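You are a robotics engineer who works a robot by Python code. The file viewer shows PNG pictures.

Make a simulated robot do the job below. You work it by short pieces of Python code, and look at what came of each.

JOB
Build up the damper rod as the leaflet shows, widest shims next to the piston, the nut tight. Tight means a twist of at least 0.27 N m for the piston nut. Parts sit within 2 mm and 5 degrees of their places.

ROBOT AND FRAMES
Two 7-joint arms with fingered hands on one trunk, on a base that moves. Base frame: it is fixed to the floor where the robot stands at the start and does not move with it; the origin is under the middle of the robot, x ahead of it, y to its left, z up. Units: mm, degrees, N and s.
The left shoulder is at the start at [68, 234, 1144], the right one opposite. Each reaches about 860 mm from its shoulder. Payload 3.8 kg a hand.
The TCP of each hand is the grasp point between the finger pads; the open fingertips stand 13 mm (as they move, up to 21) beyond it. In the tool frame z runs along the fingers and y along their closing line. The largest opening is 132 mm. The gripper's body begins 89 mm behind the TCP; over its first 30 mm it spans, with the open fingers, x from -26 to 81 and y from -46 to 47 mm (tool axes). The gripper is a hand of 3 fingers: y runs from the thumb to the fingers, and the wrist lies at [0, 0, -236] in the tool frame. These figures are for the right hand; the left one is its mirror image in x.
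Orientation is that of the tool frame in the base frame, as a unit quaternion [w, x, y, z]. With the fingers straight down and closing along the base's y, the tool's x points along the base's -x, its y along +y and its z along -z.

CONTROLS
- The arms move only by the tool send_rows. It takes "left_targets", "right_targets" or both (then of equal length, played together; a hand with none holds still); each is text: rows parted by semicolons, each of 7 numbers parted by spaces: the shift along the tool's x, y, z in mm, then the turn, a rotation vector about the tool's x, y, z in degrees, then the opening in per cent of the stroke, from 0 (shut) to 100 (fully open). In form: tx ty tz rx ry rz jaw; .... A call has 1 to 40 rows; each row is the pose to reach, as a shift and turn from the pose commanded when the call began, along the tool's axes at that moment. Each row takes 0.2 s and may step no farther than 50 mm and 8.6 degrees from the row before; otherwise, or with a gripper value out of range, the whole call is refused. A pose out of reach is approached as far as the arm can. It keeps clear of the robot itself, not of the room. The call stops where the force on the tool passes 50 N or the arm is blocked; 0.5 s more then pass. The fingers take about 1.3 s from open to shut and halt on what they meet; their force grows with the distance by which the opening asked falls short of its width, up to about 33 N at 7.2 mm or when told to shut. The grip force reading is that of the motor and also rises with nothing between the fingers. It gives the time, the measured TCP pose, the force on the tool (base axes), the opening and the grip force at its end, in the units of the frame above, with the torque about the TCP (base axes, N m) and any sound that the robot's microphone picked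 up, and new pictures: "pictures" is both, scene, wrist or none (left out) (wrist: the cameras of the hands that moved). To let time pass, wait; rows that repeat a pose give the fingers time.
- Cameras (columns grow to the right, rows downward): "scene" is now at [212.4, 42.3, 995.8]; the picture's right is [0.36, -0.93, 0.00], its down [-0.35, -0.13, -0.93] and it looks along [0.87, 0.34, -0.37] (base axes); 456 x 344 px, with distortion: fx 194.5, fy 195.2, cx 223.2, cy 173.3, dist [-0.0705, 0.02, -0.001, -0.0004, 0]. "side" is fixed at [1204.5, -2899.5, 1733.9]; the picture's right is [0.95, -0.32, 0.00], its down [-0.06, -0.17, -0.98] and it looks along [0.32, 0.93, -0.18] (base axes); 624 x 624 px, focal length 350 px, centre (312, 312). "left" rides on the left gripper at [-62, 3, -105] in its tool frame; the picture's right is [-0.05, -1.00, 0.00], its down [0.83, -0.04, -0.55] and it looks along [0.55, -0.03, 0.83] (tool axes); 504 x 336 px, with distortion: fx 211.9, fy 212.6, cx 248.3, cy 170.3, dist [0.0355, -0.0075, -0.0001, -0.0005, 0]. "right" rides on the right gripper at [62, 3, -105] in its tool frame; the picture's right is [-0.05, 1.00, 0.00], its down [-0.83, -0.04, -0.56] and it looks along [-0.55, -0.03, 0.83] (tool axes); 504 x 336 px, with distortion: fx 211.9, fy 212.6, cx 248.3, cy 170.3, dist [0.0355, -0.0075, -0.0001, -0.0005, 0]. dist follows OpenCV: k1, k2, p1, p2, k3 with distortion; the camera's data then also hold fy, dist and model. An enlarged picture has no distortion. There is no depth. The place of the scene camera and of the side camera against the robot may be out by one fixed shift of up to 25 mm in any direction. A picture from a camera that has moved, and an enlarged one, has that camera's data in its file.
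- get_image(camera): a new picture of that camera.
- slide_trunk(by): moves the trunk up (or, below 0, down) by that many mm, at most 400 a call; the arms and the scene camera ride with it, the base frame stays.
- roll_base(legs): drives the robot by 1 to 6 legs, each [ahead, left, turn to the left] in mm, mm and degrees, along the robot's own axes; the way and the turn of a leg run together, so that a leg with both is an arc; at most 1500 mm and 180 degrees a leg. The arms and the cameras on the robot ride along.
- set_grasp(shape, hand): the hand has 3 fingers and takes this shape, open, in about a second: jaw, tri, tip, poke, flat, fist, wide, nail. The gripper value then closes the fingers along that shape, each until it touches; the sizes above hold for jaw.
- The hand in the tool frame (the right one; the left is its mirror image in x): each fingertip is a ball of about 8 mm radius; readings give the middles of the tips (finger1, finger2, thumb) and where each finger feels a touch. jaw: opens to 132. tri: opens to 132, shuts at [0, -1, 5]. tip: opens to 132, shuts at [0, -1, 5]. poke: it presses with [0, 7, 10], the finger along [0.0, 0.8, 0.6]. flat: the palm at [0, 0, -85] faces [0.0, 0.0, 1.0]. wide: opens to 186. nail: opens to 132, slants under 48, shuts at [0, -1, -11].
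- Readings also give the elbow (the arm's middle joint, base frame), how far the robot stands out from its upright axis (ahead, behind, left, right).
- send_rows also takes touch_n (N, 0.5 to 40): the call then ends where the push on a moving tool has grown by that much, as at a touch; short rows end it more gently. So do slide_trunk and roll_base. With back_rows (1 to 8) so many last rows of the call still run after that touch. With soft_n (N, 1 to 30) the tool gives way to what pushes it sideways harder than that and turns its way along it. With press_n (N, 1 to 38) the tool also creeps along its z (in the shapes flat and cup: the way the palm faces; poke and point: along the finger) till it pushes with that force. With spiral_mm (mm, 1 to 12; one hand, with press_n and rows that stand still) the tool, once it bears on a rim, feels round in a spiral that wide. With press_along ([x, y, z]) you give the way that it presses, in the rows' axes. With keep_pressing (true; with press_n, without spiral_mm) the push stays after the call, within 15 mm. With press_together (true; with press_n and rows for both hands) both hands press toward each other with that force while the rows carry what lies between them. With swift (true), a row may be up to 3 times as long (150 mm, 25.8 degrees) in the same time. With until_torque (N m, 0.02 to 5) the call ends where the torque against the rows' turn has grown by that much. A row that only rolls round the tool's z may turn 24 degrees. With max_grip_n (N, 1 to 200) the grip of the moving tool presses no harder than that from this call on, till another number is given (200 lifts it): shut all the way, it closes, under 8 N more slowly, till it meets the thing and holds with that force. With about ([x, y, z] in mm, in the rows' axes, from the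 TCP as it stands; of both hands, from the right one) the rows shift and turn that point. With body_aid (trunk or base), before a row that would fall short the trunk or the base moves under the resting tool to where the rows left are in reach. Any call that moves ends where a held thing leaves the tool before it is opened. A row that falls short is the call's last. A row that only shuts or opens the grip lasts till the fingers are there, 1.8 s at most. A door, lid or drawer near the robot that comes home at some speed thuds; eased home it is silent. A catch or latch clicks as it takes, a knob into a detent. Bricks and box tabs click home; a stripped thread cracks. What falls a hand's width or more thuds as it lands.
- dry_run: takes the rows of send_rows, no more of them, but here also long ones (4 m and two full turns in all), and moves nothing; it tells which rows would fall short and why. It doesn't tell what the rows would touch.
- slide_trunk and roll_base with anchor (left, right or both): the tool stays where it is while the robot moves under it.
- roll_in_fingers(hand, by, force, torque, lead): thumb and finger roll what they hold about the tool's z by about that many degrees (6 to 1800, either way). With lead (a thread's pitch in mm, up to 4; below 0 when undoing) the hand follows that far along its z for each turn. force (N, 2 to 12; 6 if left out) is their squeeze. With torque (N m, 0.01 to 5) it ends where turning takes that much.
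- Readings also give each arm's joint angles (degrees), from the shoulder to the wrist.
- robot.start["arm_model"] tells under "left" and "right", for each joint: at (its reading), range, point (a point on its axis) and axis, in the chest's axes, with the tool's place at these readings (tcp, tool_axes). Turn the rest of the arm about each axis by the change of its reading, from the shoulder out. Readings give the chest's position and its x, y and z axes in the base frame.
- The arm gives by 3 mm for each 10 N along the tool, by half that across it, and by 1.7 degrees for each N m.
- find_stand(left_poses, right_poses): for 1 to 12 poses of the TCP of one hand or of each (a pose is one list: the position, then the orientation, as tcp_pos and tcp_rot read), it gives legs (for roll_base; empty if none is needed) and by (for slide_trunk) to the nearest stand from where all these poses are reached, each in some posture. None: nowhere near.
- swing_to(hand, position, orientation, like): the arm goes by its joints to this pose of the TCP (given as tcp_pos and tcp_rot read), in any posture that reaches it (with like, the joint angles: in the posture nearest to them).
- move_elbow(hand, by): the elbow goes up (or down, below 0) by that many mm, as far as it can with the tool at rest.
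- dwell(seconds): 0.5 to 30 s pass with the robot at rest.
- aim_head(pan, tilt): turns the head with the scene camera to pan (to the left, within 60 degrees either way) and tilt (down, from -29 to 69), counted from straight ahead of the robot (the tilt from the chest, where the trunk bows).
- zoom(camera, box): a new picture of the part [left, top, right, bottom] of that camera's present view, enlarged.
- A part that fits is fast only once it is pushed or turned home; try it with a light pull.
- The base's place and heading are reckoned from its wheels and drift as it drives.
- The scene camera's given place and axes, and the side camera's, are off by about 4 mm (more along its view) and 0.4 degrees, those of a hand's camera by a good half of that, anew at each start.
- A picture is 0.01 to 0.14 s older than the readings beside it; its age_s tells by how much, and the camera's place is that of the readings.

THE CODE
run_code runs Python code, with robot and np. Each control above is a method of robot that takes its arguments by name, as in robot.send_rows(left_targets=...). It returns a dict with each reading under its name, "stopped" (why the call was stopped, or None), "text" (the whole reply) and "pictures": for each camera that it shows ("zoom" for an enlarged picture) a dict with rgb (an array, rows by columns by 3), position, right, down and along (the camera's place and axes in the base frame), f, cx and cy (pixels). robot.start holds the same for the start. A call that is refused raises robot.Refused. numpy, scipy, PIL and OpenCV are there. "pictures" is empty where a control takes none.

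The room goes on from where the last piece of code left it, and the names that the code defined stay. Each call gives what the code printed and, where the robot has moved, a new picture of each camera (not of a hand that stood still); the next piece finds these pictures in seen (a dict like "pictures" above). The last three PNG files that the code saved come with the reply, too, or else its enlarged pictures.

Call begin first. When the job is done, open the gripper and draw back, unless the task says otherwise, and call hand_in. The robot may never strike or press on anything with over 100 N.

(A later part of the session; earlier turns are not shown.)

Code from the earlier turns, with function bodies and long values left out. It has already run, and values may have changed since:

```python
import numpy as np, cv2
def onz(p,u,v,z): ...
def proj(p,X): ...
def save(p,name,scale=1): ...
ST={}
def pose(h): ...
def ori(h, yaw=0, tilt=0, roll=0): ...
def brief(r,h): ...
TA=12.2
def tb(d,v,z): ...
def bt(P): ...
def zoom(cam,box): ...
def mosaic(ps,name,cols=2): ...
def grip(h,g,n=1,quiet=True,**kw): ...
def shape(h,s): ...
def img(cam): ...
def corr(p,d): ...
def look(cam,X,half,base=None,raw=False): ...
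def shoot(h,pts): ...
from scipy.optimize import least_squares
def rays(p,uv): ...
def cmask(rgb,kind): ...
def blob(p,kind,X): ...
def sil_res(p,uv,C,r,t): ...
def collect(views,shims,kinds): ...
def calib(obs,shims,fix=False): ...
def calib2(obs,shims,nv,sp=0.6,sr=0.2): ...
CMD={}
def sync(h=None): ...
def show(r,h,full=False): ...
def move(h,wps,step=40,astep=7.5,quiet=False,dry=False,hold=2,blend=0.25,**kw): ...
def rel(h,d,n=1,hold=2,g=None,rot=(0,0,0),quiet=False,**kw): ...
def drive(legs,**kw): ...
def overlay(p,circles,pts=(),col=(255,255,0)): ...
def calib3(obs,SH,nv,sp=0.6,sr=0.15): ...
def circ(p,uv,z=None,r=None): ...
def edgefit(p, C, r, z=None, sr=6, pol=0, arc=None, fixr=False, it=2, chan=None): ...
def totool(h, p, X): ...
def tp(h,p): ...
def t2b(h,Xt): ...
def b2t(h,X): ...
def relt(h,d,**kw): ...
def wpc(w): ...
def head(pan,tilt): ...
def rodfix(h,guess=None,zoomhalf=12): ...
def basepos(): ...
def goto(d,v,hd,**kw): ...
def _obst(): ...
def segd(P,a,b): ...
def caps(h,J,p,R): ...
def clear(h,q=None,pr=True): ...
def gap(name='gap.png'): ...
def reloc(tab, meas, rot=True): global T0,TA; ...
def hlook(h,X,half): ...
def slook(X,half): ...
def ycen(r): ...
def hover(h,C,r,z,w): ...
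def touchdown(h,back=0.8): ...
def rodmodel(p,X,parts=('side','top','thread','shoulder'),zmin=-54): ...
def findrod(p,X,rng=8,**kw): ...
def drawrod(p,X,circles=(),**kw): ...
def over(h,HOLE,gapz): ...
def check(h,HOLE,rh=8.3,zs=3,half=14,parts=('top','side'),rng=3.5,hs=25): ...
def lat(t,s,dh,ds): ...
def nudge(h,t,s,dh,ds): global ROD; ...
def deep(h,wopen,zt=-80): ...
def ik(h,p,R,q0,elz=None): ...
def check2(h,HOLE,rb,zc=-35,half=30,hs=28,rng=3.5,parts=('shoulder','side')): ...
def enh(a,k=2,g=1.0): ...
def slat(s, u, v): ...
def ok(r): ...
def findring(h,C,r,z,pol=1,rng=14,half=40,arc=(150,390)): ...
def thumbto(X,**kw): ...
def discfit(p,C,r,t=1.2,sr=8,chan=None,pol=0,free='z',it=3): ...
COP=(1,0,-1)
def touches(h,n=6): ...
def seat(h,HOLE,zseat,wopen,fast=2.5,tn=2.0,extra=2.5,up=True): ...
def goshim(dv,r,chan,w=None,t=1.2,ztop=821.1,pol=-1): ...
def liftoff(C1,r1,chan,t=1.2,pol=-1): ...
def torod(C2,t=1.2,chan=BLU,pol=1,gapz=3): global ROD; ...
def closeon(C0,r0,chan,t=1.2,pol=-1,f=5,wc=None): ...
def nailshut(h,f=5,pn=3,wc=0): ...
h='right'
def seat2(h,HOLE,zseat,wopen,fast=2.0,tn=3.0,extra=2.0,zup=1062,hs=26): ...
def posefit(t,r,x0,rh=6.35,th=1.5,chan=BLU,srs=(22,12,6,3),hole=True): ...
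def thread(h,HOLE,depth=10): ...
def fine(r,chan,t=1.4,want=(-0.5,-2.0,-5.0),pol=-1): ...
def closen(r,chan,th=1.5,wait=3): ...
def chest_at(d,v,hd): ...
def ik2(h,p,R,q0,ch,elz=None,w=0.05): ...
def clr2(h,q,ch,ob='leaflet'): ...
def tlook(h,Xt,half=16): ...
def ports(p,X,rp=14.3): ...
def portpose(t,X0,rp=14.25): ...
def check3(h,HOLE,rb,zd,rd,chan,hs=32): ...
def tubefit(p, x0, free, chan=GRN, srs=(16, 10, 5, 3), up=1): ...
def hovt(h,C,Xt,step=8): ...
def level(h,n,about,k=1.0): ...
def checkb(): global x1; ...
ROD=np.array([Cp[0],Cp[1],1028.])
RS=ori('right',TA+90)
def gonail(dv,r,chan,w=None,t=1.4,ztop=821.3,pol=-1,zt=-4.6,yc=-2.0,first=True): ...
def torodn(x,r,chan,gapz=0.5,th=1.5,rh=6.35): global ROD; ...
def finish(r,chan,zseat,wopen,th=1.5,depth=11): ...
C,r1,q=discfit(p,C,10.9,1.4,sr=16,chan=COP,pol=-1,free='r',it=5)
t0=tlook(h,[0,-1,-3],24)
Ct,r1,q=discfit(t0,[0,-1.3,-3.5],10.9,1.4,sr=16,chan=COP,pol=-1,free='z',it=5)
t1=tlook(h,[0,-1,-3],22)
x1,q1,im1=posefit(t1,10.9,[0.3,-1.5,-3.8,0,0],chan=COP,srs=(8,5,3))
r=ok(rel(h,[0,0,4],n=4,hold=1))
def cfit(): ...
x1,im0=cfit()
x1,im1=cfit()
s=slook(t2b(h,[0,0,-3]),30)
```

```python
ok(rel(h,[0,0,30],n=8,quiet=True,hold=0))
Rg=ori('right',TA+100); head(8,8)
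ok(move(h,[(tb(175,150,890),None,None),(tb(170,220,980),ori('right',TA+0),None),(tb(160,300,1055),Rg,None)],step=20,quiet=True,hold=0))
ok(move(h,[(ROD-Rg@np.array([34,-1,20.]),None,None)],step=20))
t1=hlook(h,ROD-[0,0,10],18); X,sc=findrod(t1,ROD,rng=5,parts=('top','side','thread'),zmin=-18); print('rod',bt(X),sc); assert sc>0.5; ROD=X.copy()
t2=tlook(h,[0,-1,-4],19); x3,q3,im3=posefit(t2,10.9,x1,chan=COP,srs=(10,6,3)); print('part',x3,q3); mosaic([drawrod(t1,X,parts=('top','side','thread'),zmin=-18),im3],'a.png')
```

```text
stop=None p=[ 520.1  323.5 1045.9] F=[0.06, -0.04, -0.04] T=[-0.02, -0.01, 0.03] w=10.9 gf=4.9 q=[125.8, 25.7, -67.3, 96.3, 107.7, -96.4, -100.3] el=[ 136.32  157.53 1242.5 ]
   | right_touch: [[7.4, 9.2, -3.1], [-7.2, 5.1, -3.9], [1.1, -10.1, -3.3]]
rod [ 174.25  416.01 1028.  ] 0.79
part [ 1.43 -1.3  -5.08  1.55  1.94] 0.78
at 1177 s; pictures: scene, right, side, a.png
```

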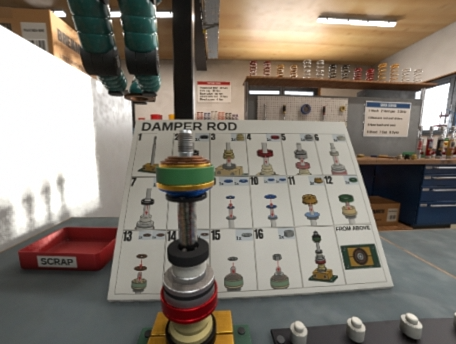

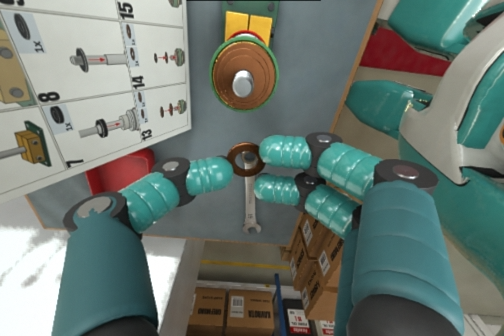

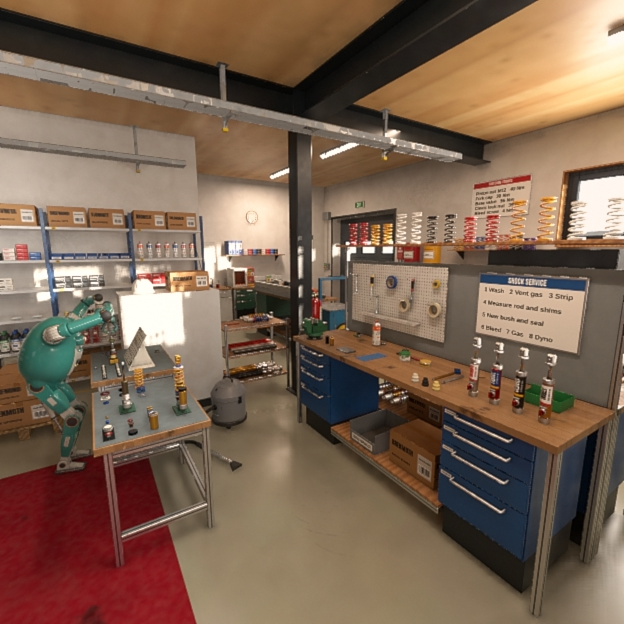

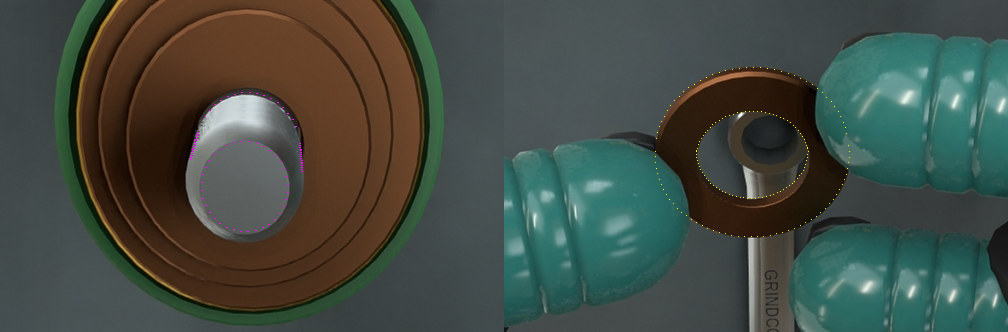

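```python
HOLE=np.array([x3[0],x3[1],x3[2]+1.5]); ok(over(h,HOLE,1.0)); t_,s_,X=check(h,HOLE,rh=6.35,parts=('top',),hs=22)
```

```text
rod-hole (tool) [0.43 0.46 1.  ] 0.7
at 1179 s; pictures: scene, right, side, a.png
```

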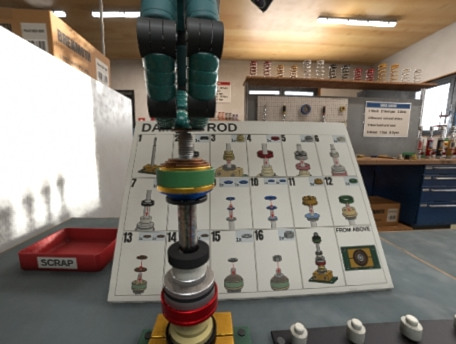

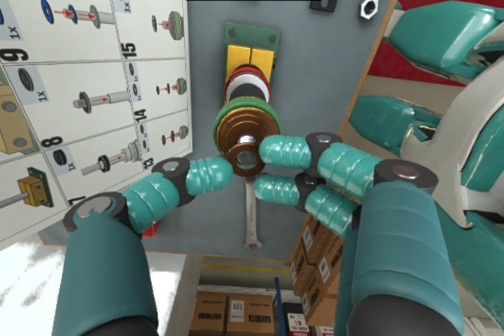

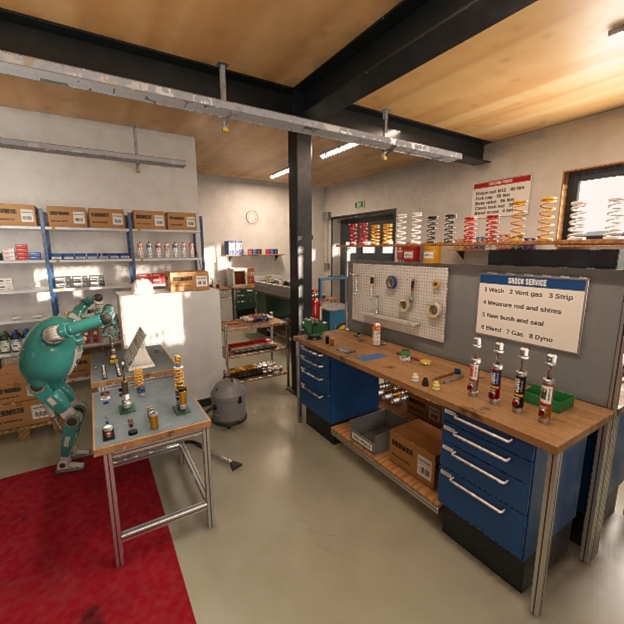

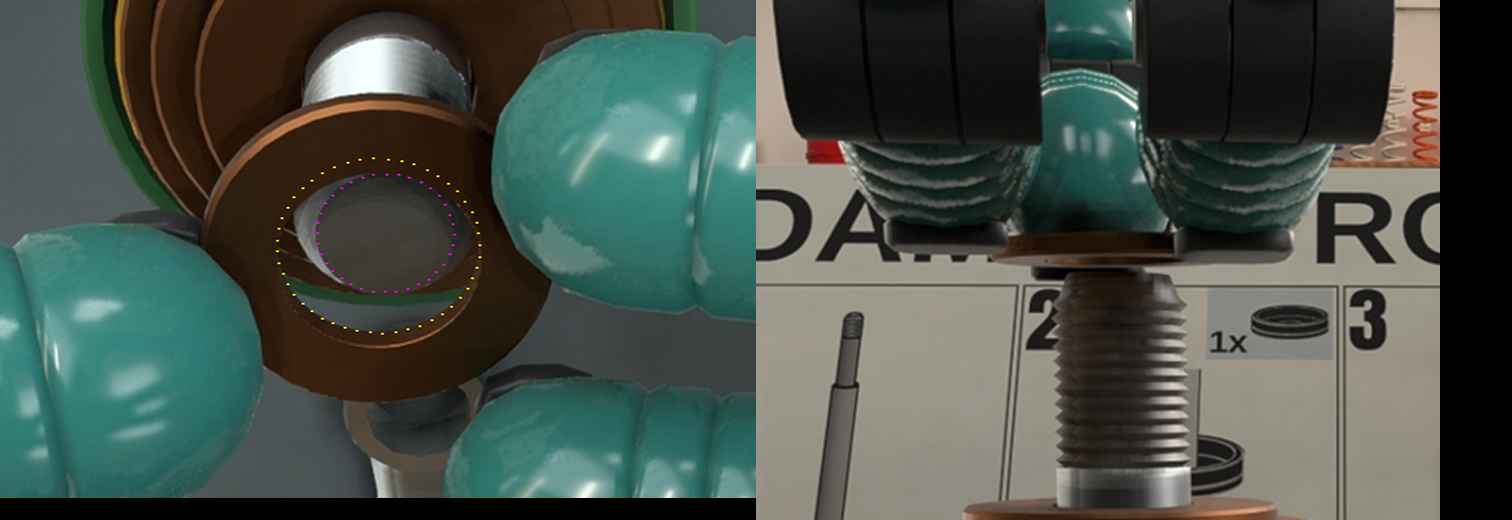

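```python
nudge(h,t_,s_,0.4,0.5)
finish(10.9,COP,1005,26)
```

```text
stop at 1021.4 [-1.29  1.75 -0.23]
[ 1.47 -1.18 -5.73  1.3   4.21] 0.63
stop=Y:stopped in row 4 (right hand): the force on the tool changed by as much as was asked; the commanded pose now l p=[ 533.5  291.5 1005.7] F=[-0.5, 0.9, 1.1] T=[0.02, -0.01, -0.01] w=11.1 gf=5.5
   | right_touch: [[7.1, 10.0, -3.4], [-7.2, 6.0, -4.4], [0.6, -11.6, -4.0]]
bottom at 1009.2828027952179
stop=None p=[ 533.8  291.2 1005.9] F=[-0.38, 0.62, 0.2] T=[0.0, -0.03, 0.01] w=24.2 gf=0.1
True
at 1192 s; pictures: scene, right, side, b.png, a.png
```

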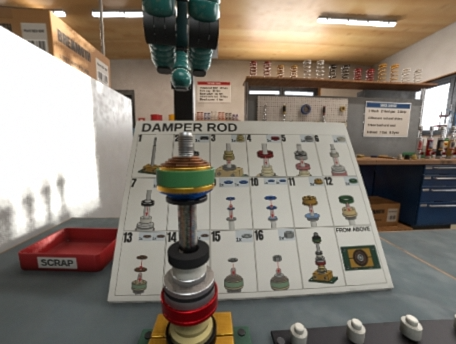

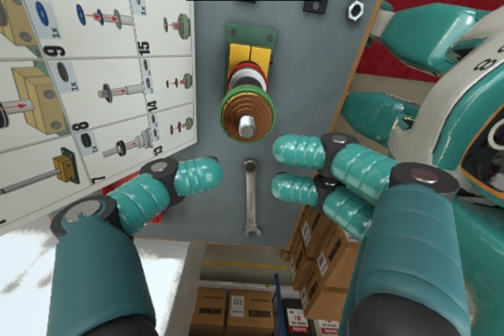

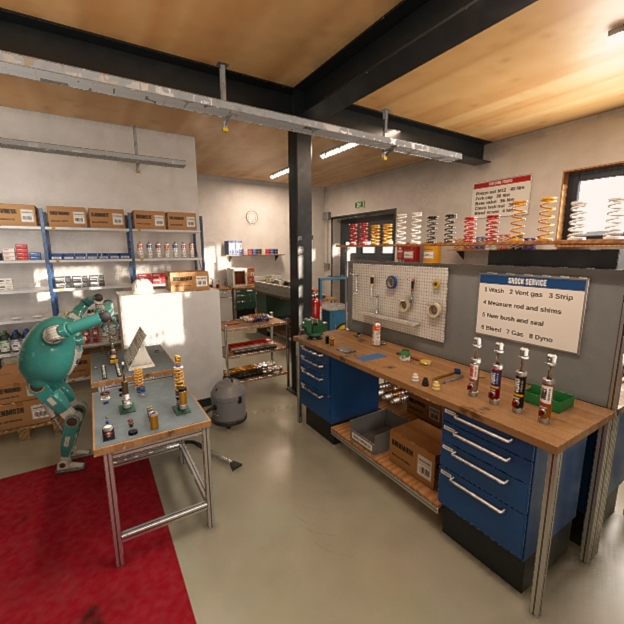

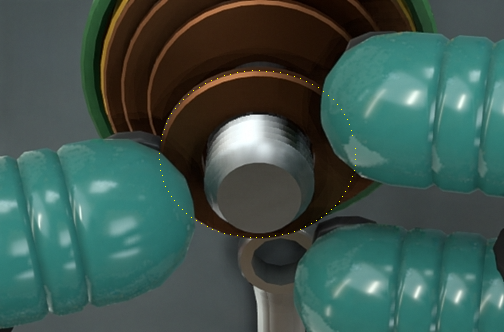

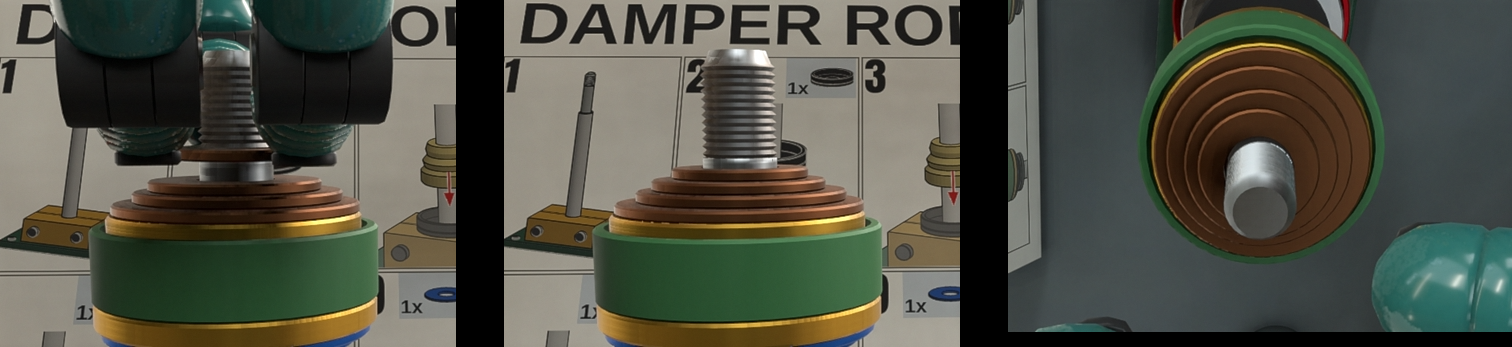

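```python
head(-42,28)
W=[(tb(160,350,1065),None,None),(tb(110,200,980),RS,wpc(29)),(tb(94,38,900),None,None),(tb(94,38,848),None,None)]
move(h,W,step=25,dry=True); ok(move(h,W,step=25)); clear(h)
C=tb(94,38,822); p=hlook(h,C,22); C,r1,q=discfit(p,C,12,2.0,sr=26,chan=None,pol=-1,free='r',it=6); print(bt(C),r1,q)
s=slook(C,30); mosaic([overlay(p,[(C,r1)]),s],'a.png')
```

```text
every row is in reach
stop=None p=[539.8 -95.7 848.6] F=[0.27, 0.0, -0.27] T=[-0.01, 0.0, -0.03] w=27.5 gf=0.0 q=[76.4, 96.8, -70.7, 133.2, 86.3, -70.8, -133.3] el=[-124.69 -147.99 1184.5 ]
clear {'leaflet': (193, 'palm'), 'rod': (349, 'wrist'), 'spring': (142, 'cam')}
[ 97.68  38.72 822.  ] 11.913890758744497 0.71
at 1198 s; pictures: scene, right, side, a.png
```

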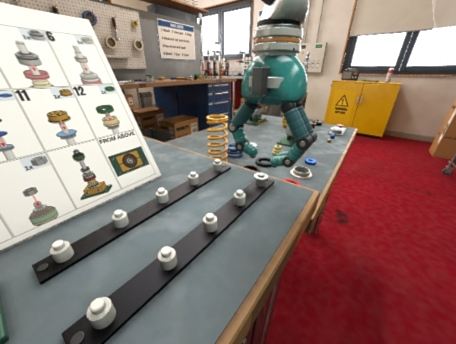

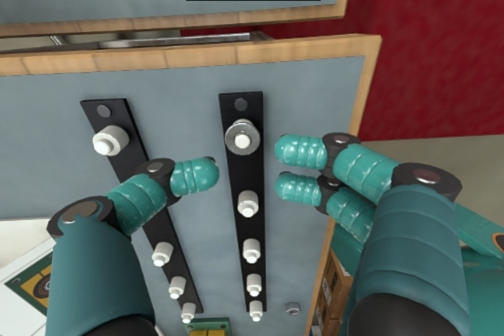

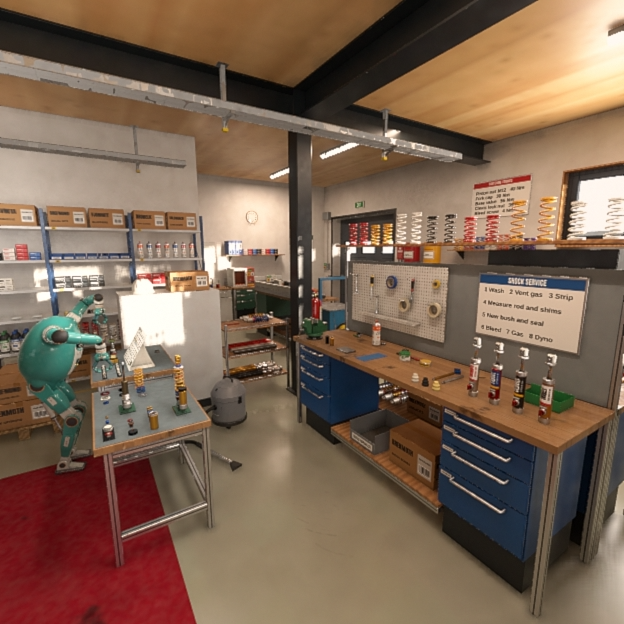

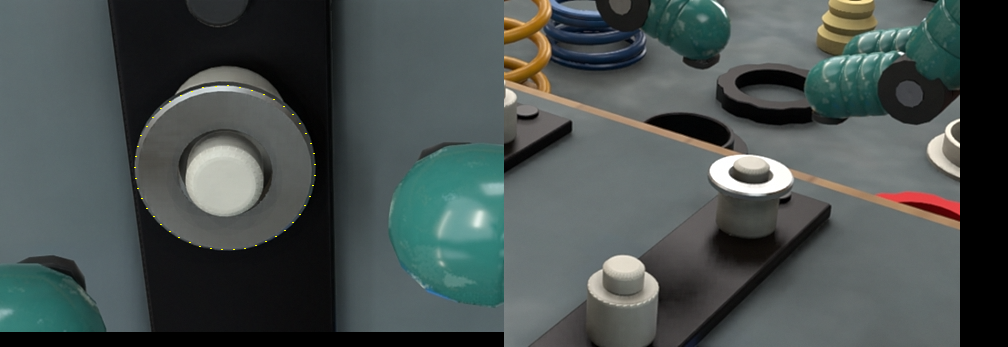

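```python
hovt(h,C,[-0.3,-1.3,8]); 
p=hlook(h,C,20); C,r1,q=discfit(p,C,11.9,0.5,sr=16,chan=None,pol=-1,free='r',it=5); print(bt(C),r1,q)
hovt(h,C,[-0.3,-1.3,2],step=3); hovt(h,C,[-0.3,-1.3,-5.5],step=2)
t0=tlook(h,[0,-1,-5],19); Ct,r1,q=discfit(t0,[0,-1.3,-5.5],11.9,0.5,sr=12,chan=None,pol=-1,free='z',it=5); print(Ct,q,pose(h)[0][2])
Ce,re,q=edgefit(t0,[0,-1.3,-5.5],11.9,sr=12,pol=-1,arc=[(150,390)],it=4); print(Ce,re,q)
s=slook(C,30); mosaic([overlay(t0,[(Ct,11.9)]),s],'a.png')
```

```text
[ 97.84  39.61 822.  ] 11.905761393872856 0.84
[ 0.56 -0.7  -6.23] 0.82 815.9
[ 0.3  -0.71 -5.5 ] 12.103094185584903 0.98
at 1202 s; pictures: scene, right, side, a.png
```

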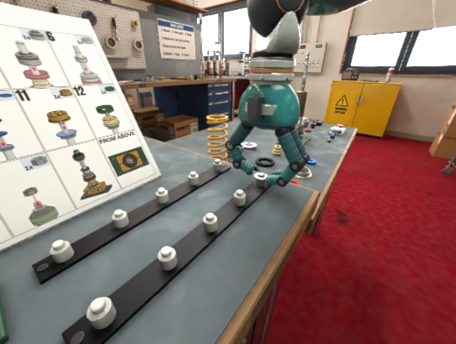

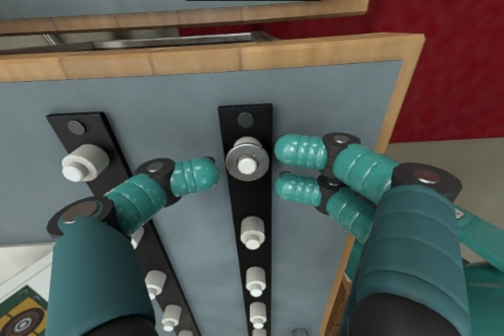

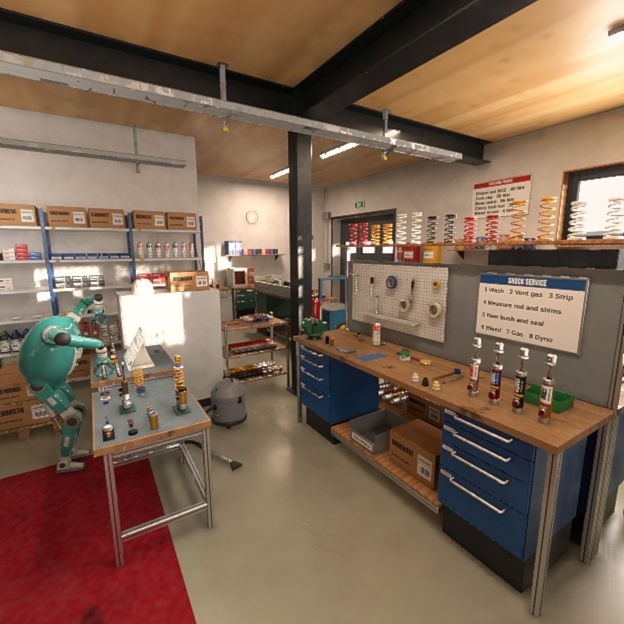

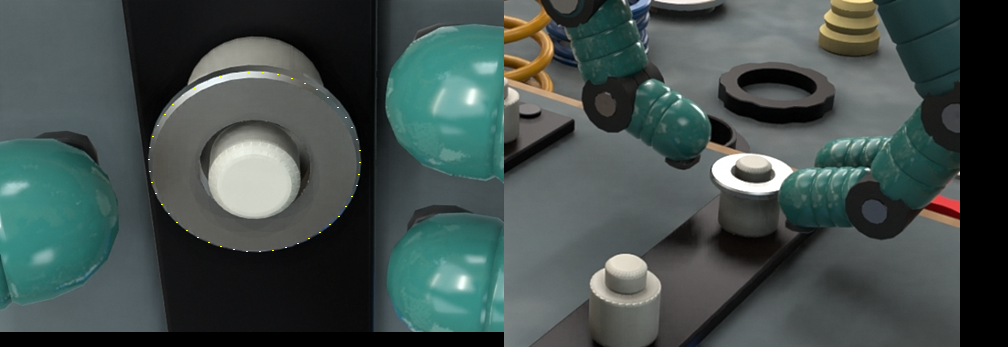

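```python
ok(relt(h,[0.7,0.4,-0.7],quiet=True))
rr=grip(h,0,n=3,max_grip_n=5); show(rr,h); print(touches(h,3).ravel())
ok(rel(h,[0,0,2],n=2,quiet=True))
def wfit():
    t0=tlook(h,[0,-1,-5],19); Ct,r1,q=discfit(t0,[0,-1.3,-5.5],11.9,0.5,sr=12,chan=None,pol=-1,free='z',it=5); print(Ct,q); return Ct,overlay(t0,[(Ct,11.9)])
Ct,i0=wfit(); robot.dwell(seconds=6); print(touches(h,3).ravel(),ST['right_grip_width']); Ct,i1=wfit()
s=slook(C,30); mosaic([i0,i1,s],'a.png',3)
```

```text
stop=None p=[542.2 -95.3 816.9] F=[-0.03, -0.05, 0.19] T=[0.01, 0.03, -0.02] w=13.7 gf=5.2
   | right_touch: [[7.0, 8.9, -2.9], [-6.8, 9.4, -3.4], [-1.3, -11.4, -4.8]]
[  6.8    9.27  -3.1   -7.1    9.97  -2.87  -0.67 -11.63  -3.8 ]
[-1.6  -0.95 -5.08] 0.55
[  7.03   8.6   -3.5   -7.1    9.23  -3.27  -0.8  -12.4   -2.9 ] 13.2
[-1.58 -1.23 -5.11] 0.53
at 1214 s; pictures: scene, right, side, a.png
```

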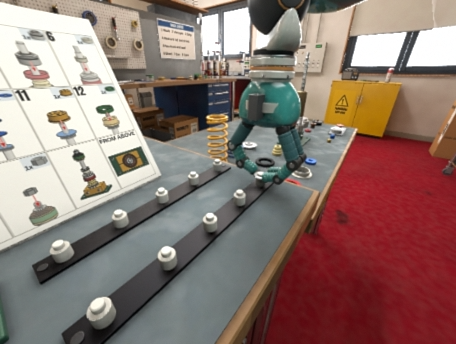

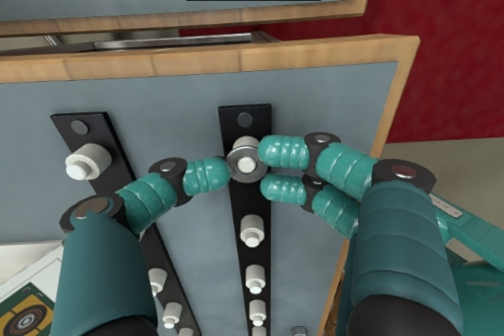

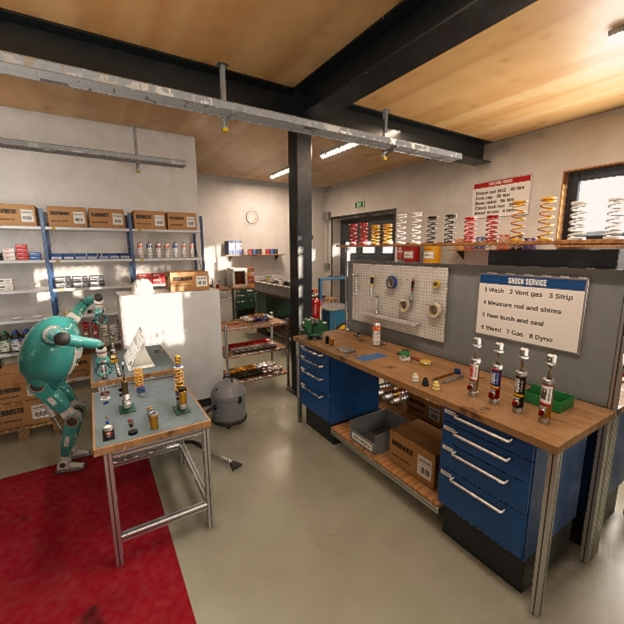

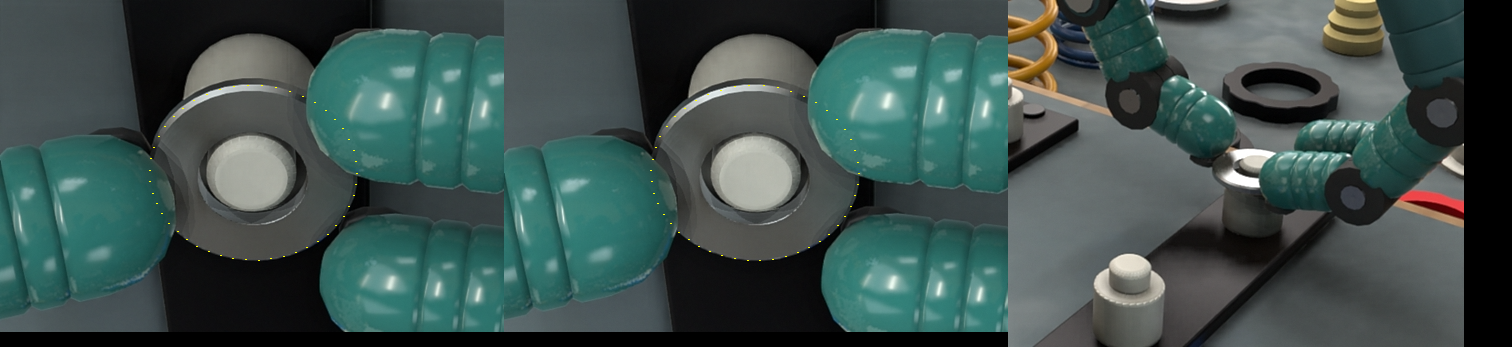

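```python
ok(rel(h,[0,0,16],n=6,quiet=True,hold=0)); head(8,8)
ok(move(h,[(tb(98,45,900),None,None),(tb(130,220,1000),None,None),(tb(160,320,1055),Rg,None),(ROD-Rg@np.array([34,-1,20.]),None,None)],step=20))
t1=hlook(h,ROD-[0,0,10],18); X,sc=findrod(t1,ROD,rng=5,parts=('top','side','thread'),zmin=-17); print('rod',bt(X),sc); assert sc>0.5; ROD=X.copy()
t2=tlook(h,[0,-1,-5],19); Ce,re,q=edgefit(t2,[-1.2,-1.2,-5.5],11.9,sr=6,pol=0,arc=[(200,340)],it=3); print(Ce,re,q)
Hh,rh_,q=edgefit(t2,[-1.0,-1.2,-3.5],6.4,sr=6,pol=0,arc=[(200,340)],it=3); print(Hh,rh_,q)
save(overlay(t2,[(Ce,re),(Hh,rh_)]),'b.png',1.5)
HOLE=np.array([-1.0,-1.2,-3.4]); ok(over(h,HOLE,1.5)); t_,s_,X=check(h,HOLE,rh=6.4,parts=('top',),hs=22)
```

```text
stop=None p=[ 521.9  320.7 1047.4] F=[0.07, 0.59, 0.35] T=[0.0, 0.0, -0.01] w=12.8 gf=5.2 q=[125.2, 26.0, -66.2, 96.5, 107.1, -97.2, -99.6] el=[ 138.46  157.03 1239.3 ]
   | right_touch: [[6.5, 8.2, -2.3], [-6.2, 8.4, -2.8], [-0.8, -12.4, -3.6]]
rod [ 173.06  416.93 1028.  ] 0.84
[-1.33 -1.33 -5.5 ] 11.497673202384497 0.94
[-1.01 -1.62 -3.5 ] 6.2683816904547855 0.97
rod-hole (tool) [-0.33 -0.95  1.5 ] 0.61
at 1226 s; pictures: scene, right, side, b.png, a.png
```

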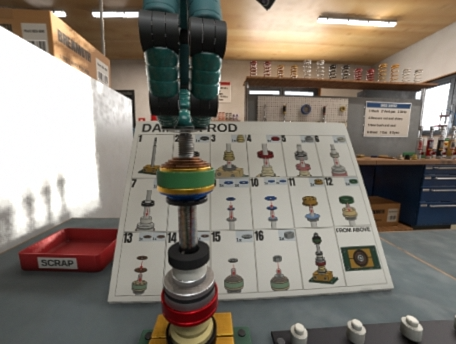

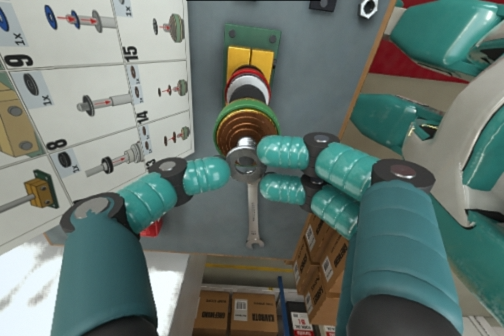

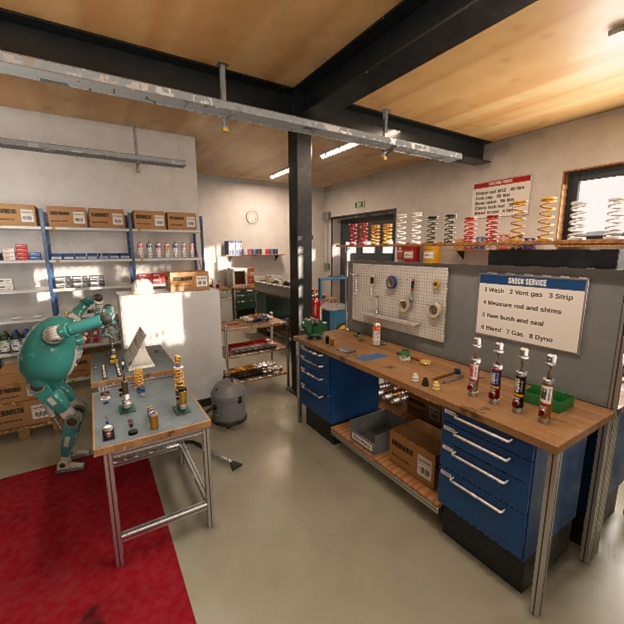

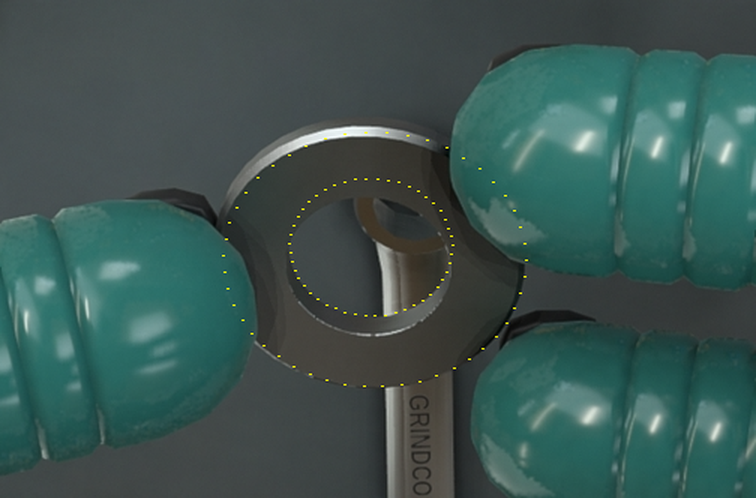

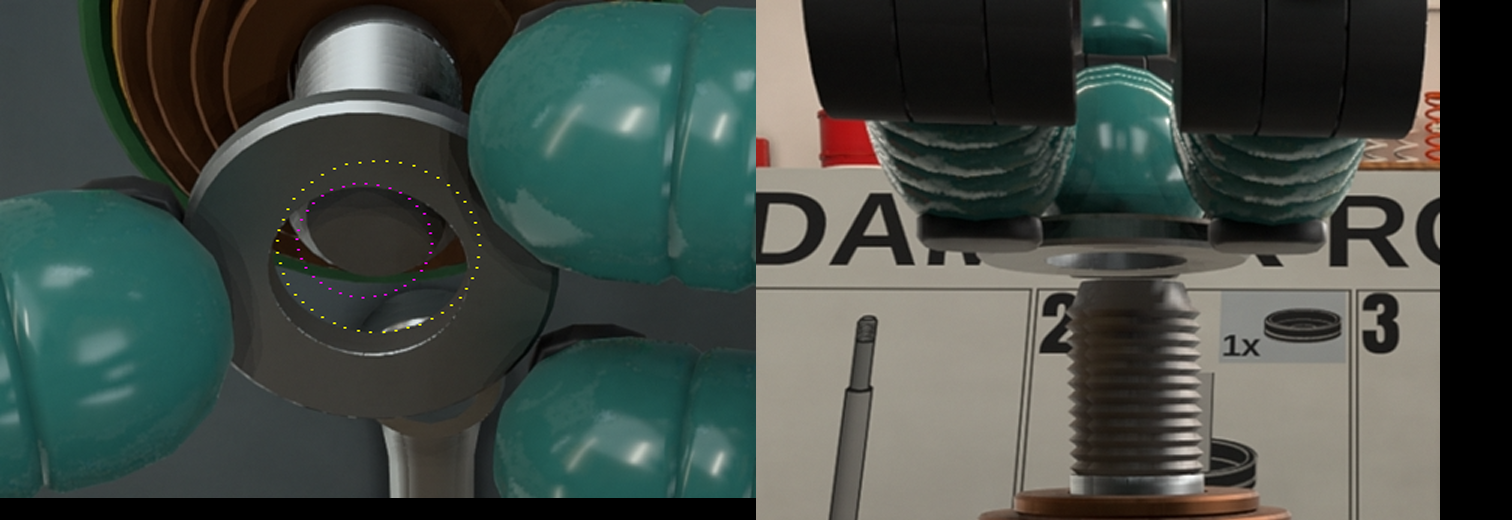

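```python
HOLE=np.array([-1.6,-1.65,-2.6])
nudge(h,t_,s_,0.15,1.5); t_,s_,X=check(h,HOLE,rh=6.4,parts=('top',),hs=22)
```

```text
rod-hole (tool) [ 0.18 -0.27  0.7 ] 0.69
at 1226 s; pictures: scene, side, a.png
```

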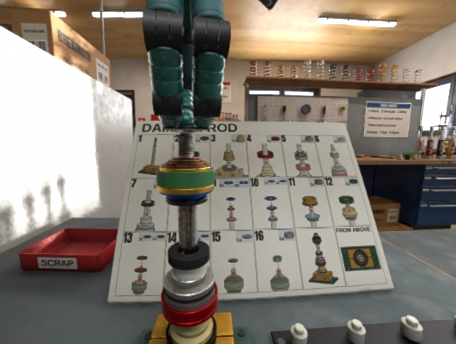

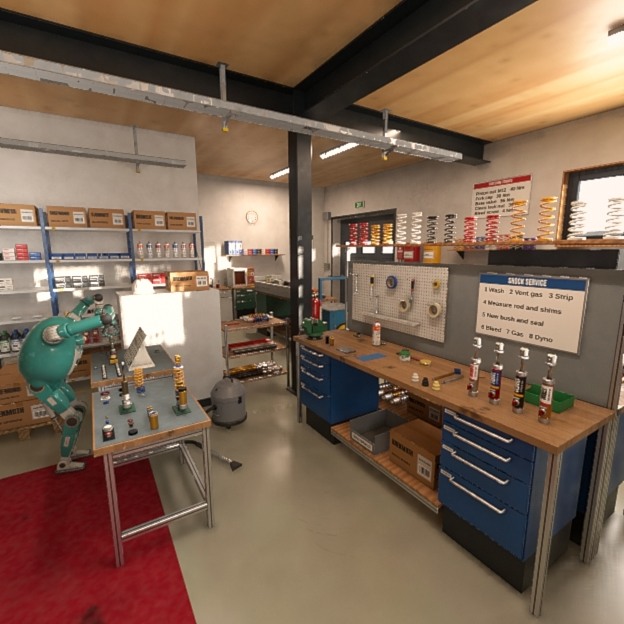

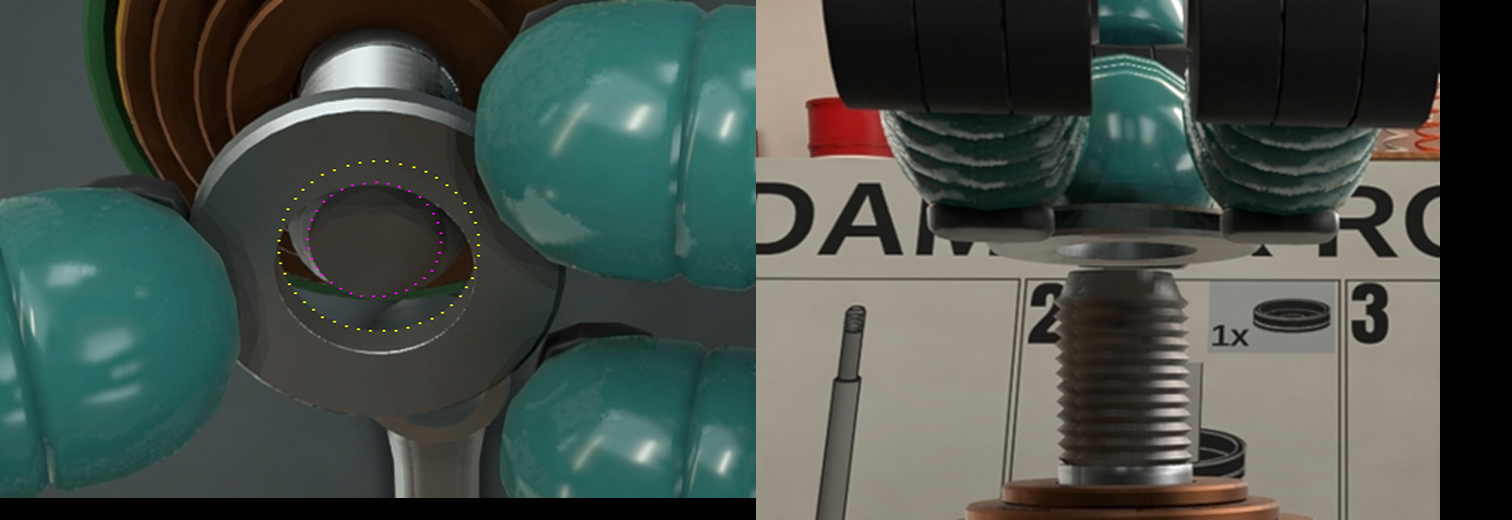

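```python
nudge(h,t_,s_,-0.05,-0.4)
if thread(h,HOLE,11):
    t2=tlook(h,[0,-1,-5],19); save(t2,'b.png')
    print(seat2(h,HOLE,1006.5,27,extra=1.5,hs=28))
```

```text
stop=Y:stopped in row 8 (right hand): the force on the tool changed by as much as was asked; the commanded pose now l p=[ 533.7  288.6 1004.9] F=[-0.9, 0.1, 0.8] T=[0.03, 0.01, 0.02] w=13.7 gf=4.6
   | right_touch: [[7.0, 7.3, -3.3], [-7.2, 8.9, -4.6], [-0.4, -12.4, -3.3]]
bottom at 1007.5045176643346
stop=None p=[ 533.8  288.7 1004.8] F=[-0.16, -0.02, 0.13] T=[-0.03, 0.0, -0.02] w=26.2 gf=0.0
True
at 1238 s; pictures: scene, right, side, b.png, a.png
```

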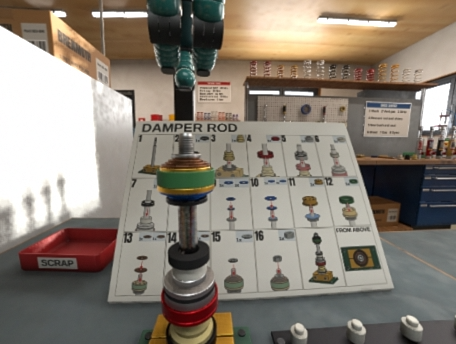

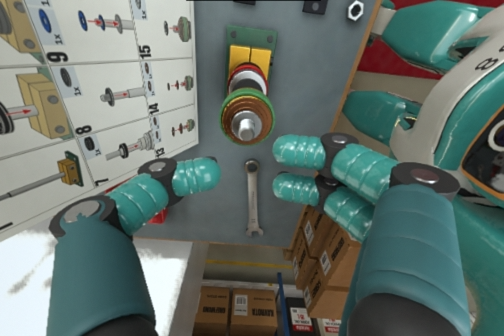

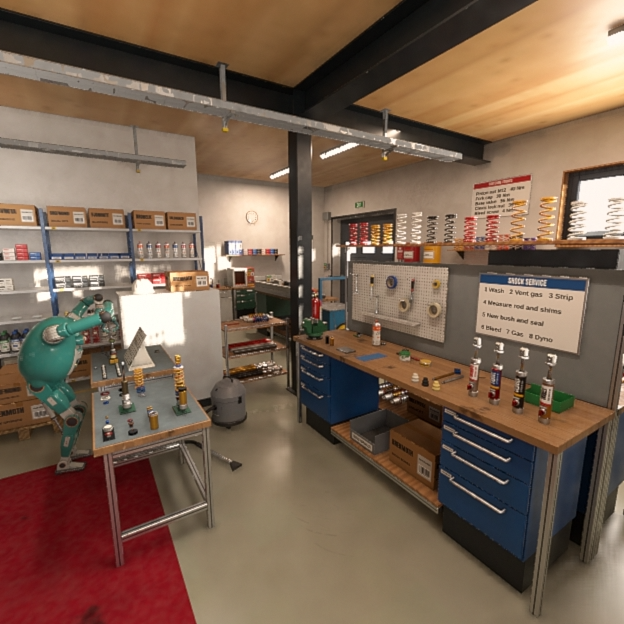

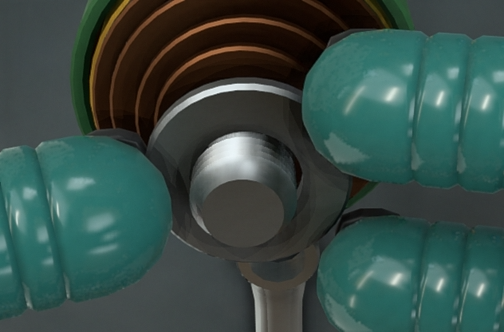

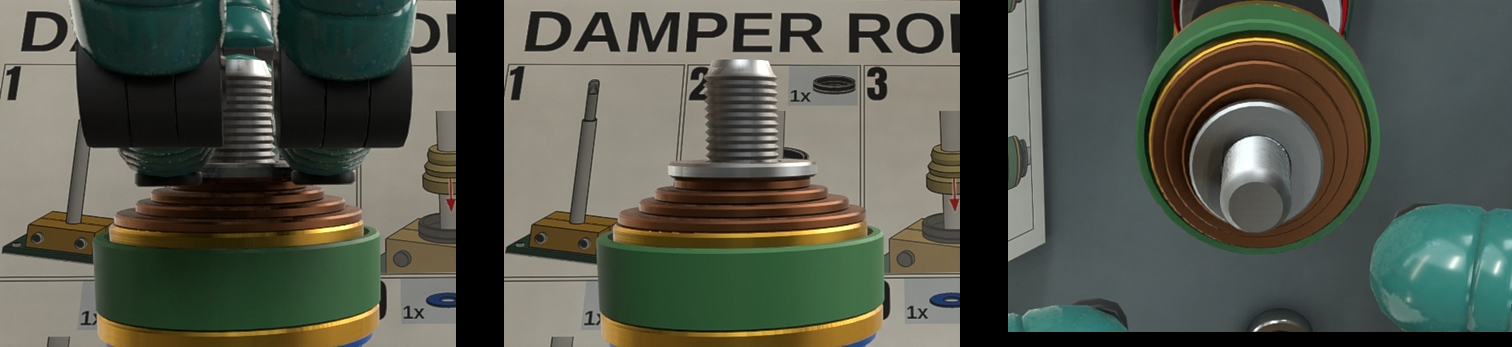

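```python
head(-20,55)
W=[(tb(160,330,1065),None,None),(tb(110,290,960),RS,wpc(30)),(tb(70,305,890),None,None)]
move(h,W+[(tb(46,321,850),None,None),(tb(46,321,798),None,None)],step=25,dry=True)
ok(move(h,W,step=25)); clear(h)
NC=tb(46,321,810); p=hlook(h,NC,22); s=slook(NC,22); mosaic([p,s],'a.png'); pn=p; sn=s
z=look('scene',tb(256+146*0.16,290,801+269*0.16),45)
```

```text
every row is in reach
stop=None p=[458.6 159.2 891.1] F=[-0.14, -0.12, -0.09] T=[0.05, 0.01, 0.01] w=28.7 gf=0.0 q=[101.4, 47.1, -74.6, 138.5, 87.9, -87.6, -77.2] el=[ 107.98    9.81 1136.6 ]
clear {'leaflet': (216, 'palm'), 'rod': (109, 'palm'), 'spring': (230, 'elbow')}
at 1242 s; pictures: scene, right, side, a.png
```

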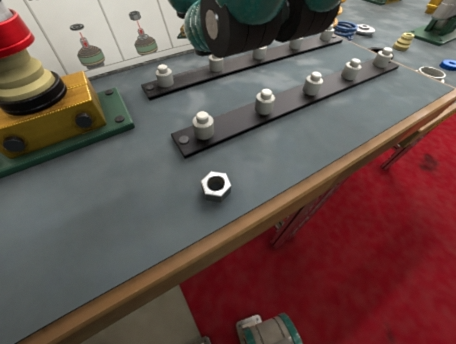

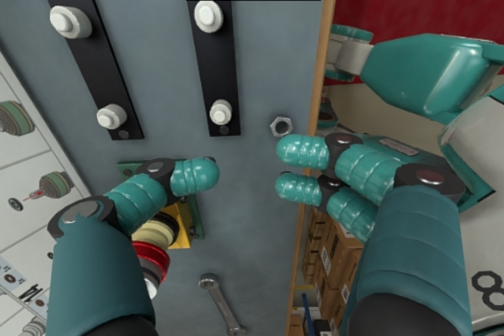

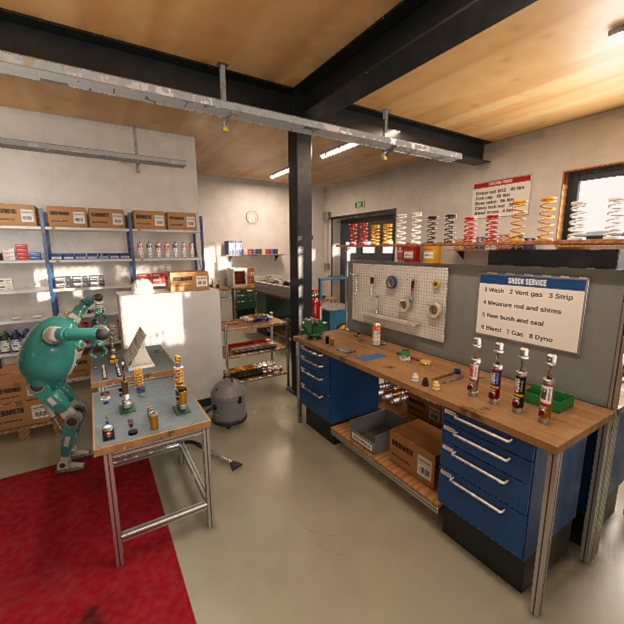

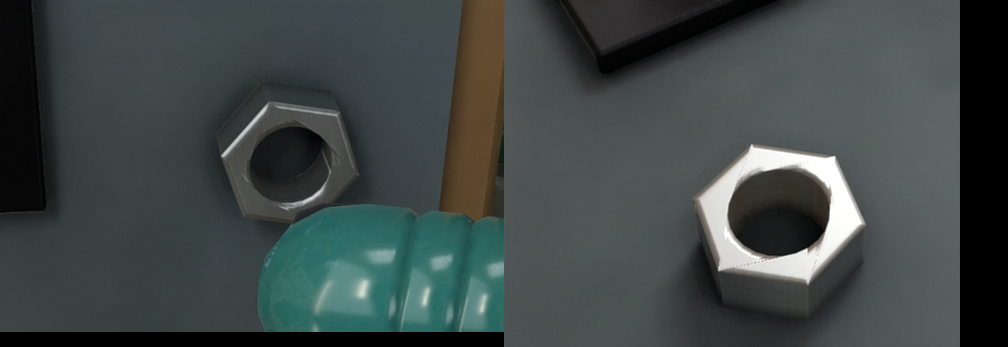

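```python
top=[(270.5,101.5),(338,112),(359,175),(244,217),(221,156)]; bot=[(262,82),(330,92),(216,137)]
def hexfit(p,top,idx,bot,bidx,z0):
    def f(y):
        c=lambda k,z:[y[0]+y[3]*np.cos(y[2]+k*np.pi/3),y[1]+y[3]*np.sin(y[2]+k*np.pi/3),z]
        P=[c(k,z0+y[4]) for k in idx]+[c(k,z0) for k in bidx]
        return (proj(p,P)-np.array(list(top)+list(bot))).ravel()
    P=np.array([onz(p,u,v,z0+10) for u,v in top]); C=P.mean(0); a=np.arctan2(*(P[0]-C)[1::-1])
    s=least_squares(f,[C[0],C[1],a,11,10]); return s.x,np.sqrt(np.mean(s.fun**2))
y,e=hexfit(pn,top,[0,-1,-2,-4,-5],bot,[0,-1,-5],800.5); print(bt([y[0],y[1],0]),'corner dir (bench)',(np.degrees(y[2])-TA)%60,'R',y[3],'H',y[4],e)
top=[(752-504,144),(835-504,157),(865-504,224),(808-504,282),(719-504,270),(694-504,201)]; bot=[(863-504,263),(808-504,318),(723-504,306)]
y2,e=hexfit(sn,top,[0,-1,-2,-3,-4,-5],bot,[-2,-3,-4],800.5); print(bt([y2[0],y2[1],0]),'corner dir (bench)',(np.degrees(y2[2])-TA)%60,'R',y2[3],'H',y2[4],e)
```

```text
[ 39.98 321.63   0.  ] corner dir (bench) 49.5224047476751 R 10.993926454656604 H 8.699395677363842 0.8266871206749766
[ 37.93 318.69   0.  ] corner dir (bench) 49.58948116876688 R 10.950886943496638 H 9.414595001442365 0.9784762728318139
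at 1242 s; pictures: none, as the robot has not moved
```

```python
RN=ori('right',TA+109.5); NC=np.array([y[0],y[1],810.3])
W=[(tb(60,310,880),RN,wpc(29)),(NC+[0,0,30]-RN@np.array([0,0,0]),None,None)]
move(h,W+[(NC-[0,0,12],None,None)],step=12,dry=True); head(0,20)
ok(move(h,W,step=10,touch_n=6))
p=hlook(h,NC,20); z=robot.zoom(camera="side",box=[60,310,140,390])['pictures']['zoom']; mosaic([enh(p['rgb'],2),z],'a.png'); pn=p; print(bt(img('scene')['position']))
```

```text
every row is in reach
stop=None p=[426.2 169.9 840.6] F=[0.07, 0.16, -0.29] T=[-0.02, 0.01, 0.03] w=29.5 gf=0.0 q=[96.9, 40.3, -81.5, 140.2, 77.3, -86.8, -89.1] el=[ 115.15   33.71 1098.  ]
[ 21.41 375.96 999.1 ]
at 1247 s; pictures: scene, right, side
```

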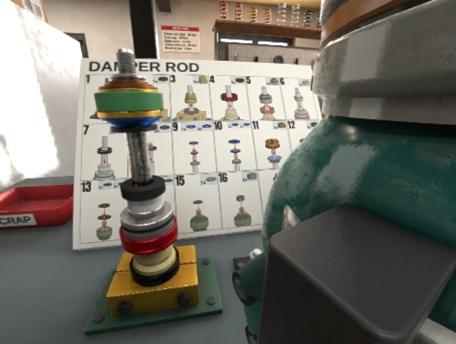

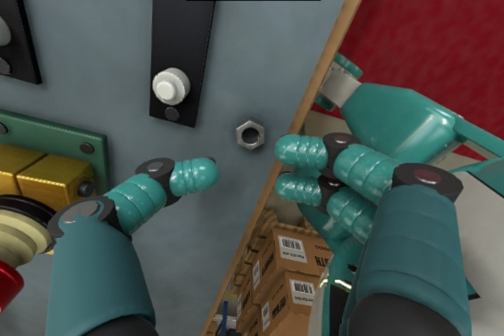

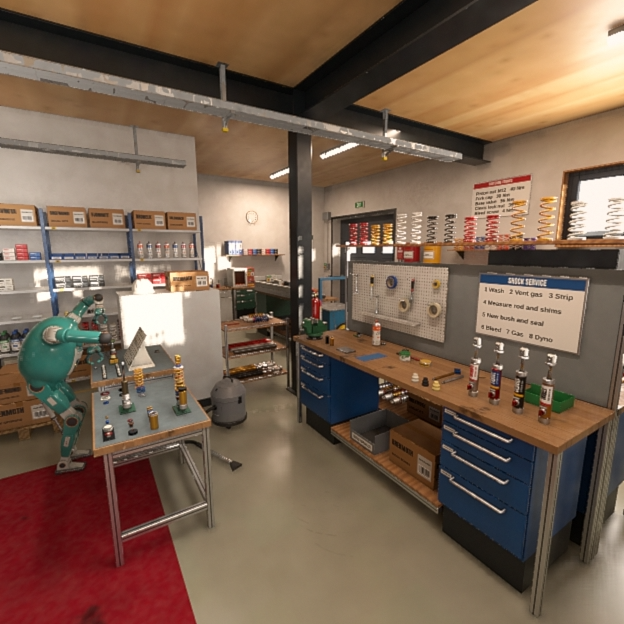

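```python
r=drive([[-70.,0.,0.]],anchor='right'); show(r,h,True); print(bt(CMD[h][0]))
head(-18,50)
p=hlook(h,NC,20); s=slook(NC,25); mosaic([p,s],'n1.png'); pn=p
```

```text
base [-261.    425.93    0.  ] hd -10.2 stop None [436.0, 280.0, 607.0, 406.0]
stop=None p=[429.8 169.2 840.7] F=[0.1, -0.2, -0.7] T=[-0.01, -0.01, 0.01] w=29.5 gf=0.1 q=[97.3, 45.1, -79.9, 129.4, 80.5, -84.3, -104.4] el=[  42.69   27.08 1108.3 ]
[ 43.98 321.37 840.7 ]
at 1250 s; pictures: scene, left, side, n1.png
```

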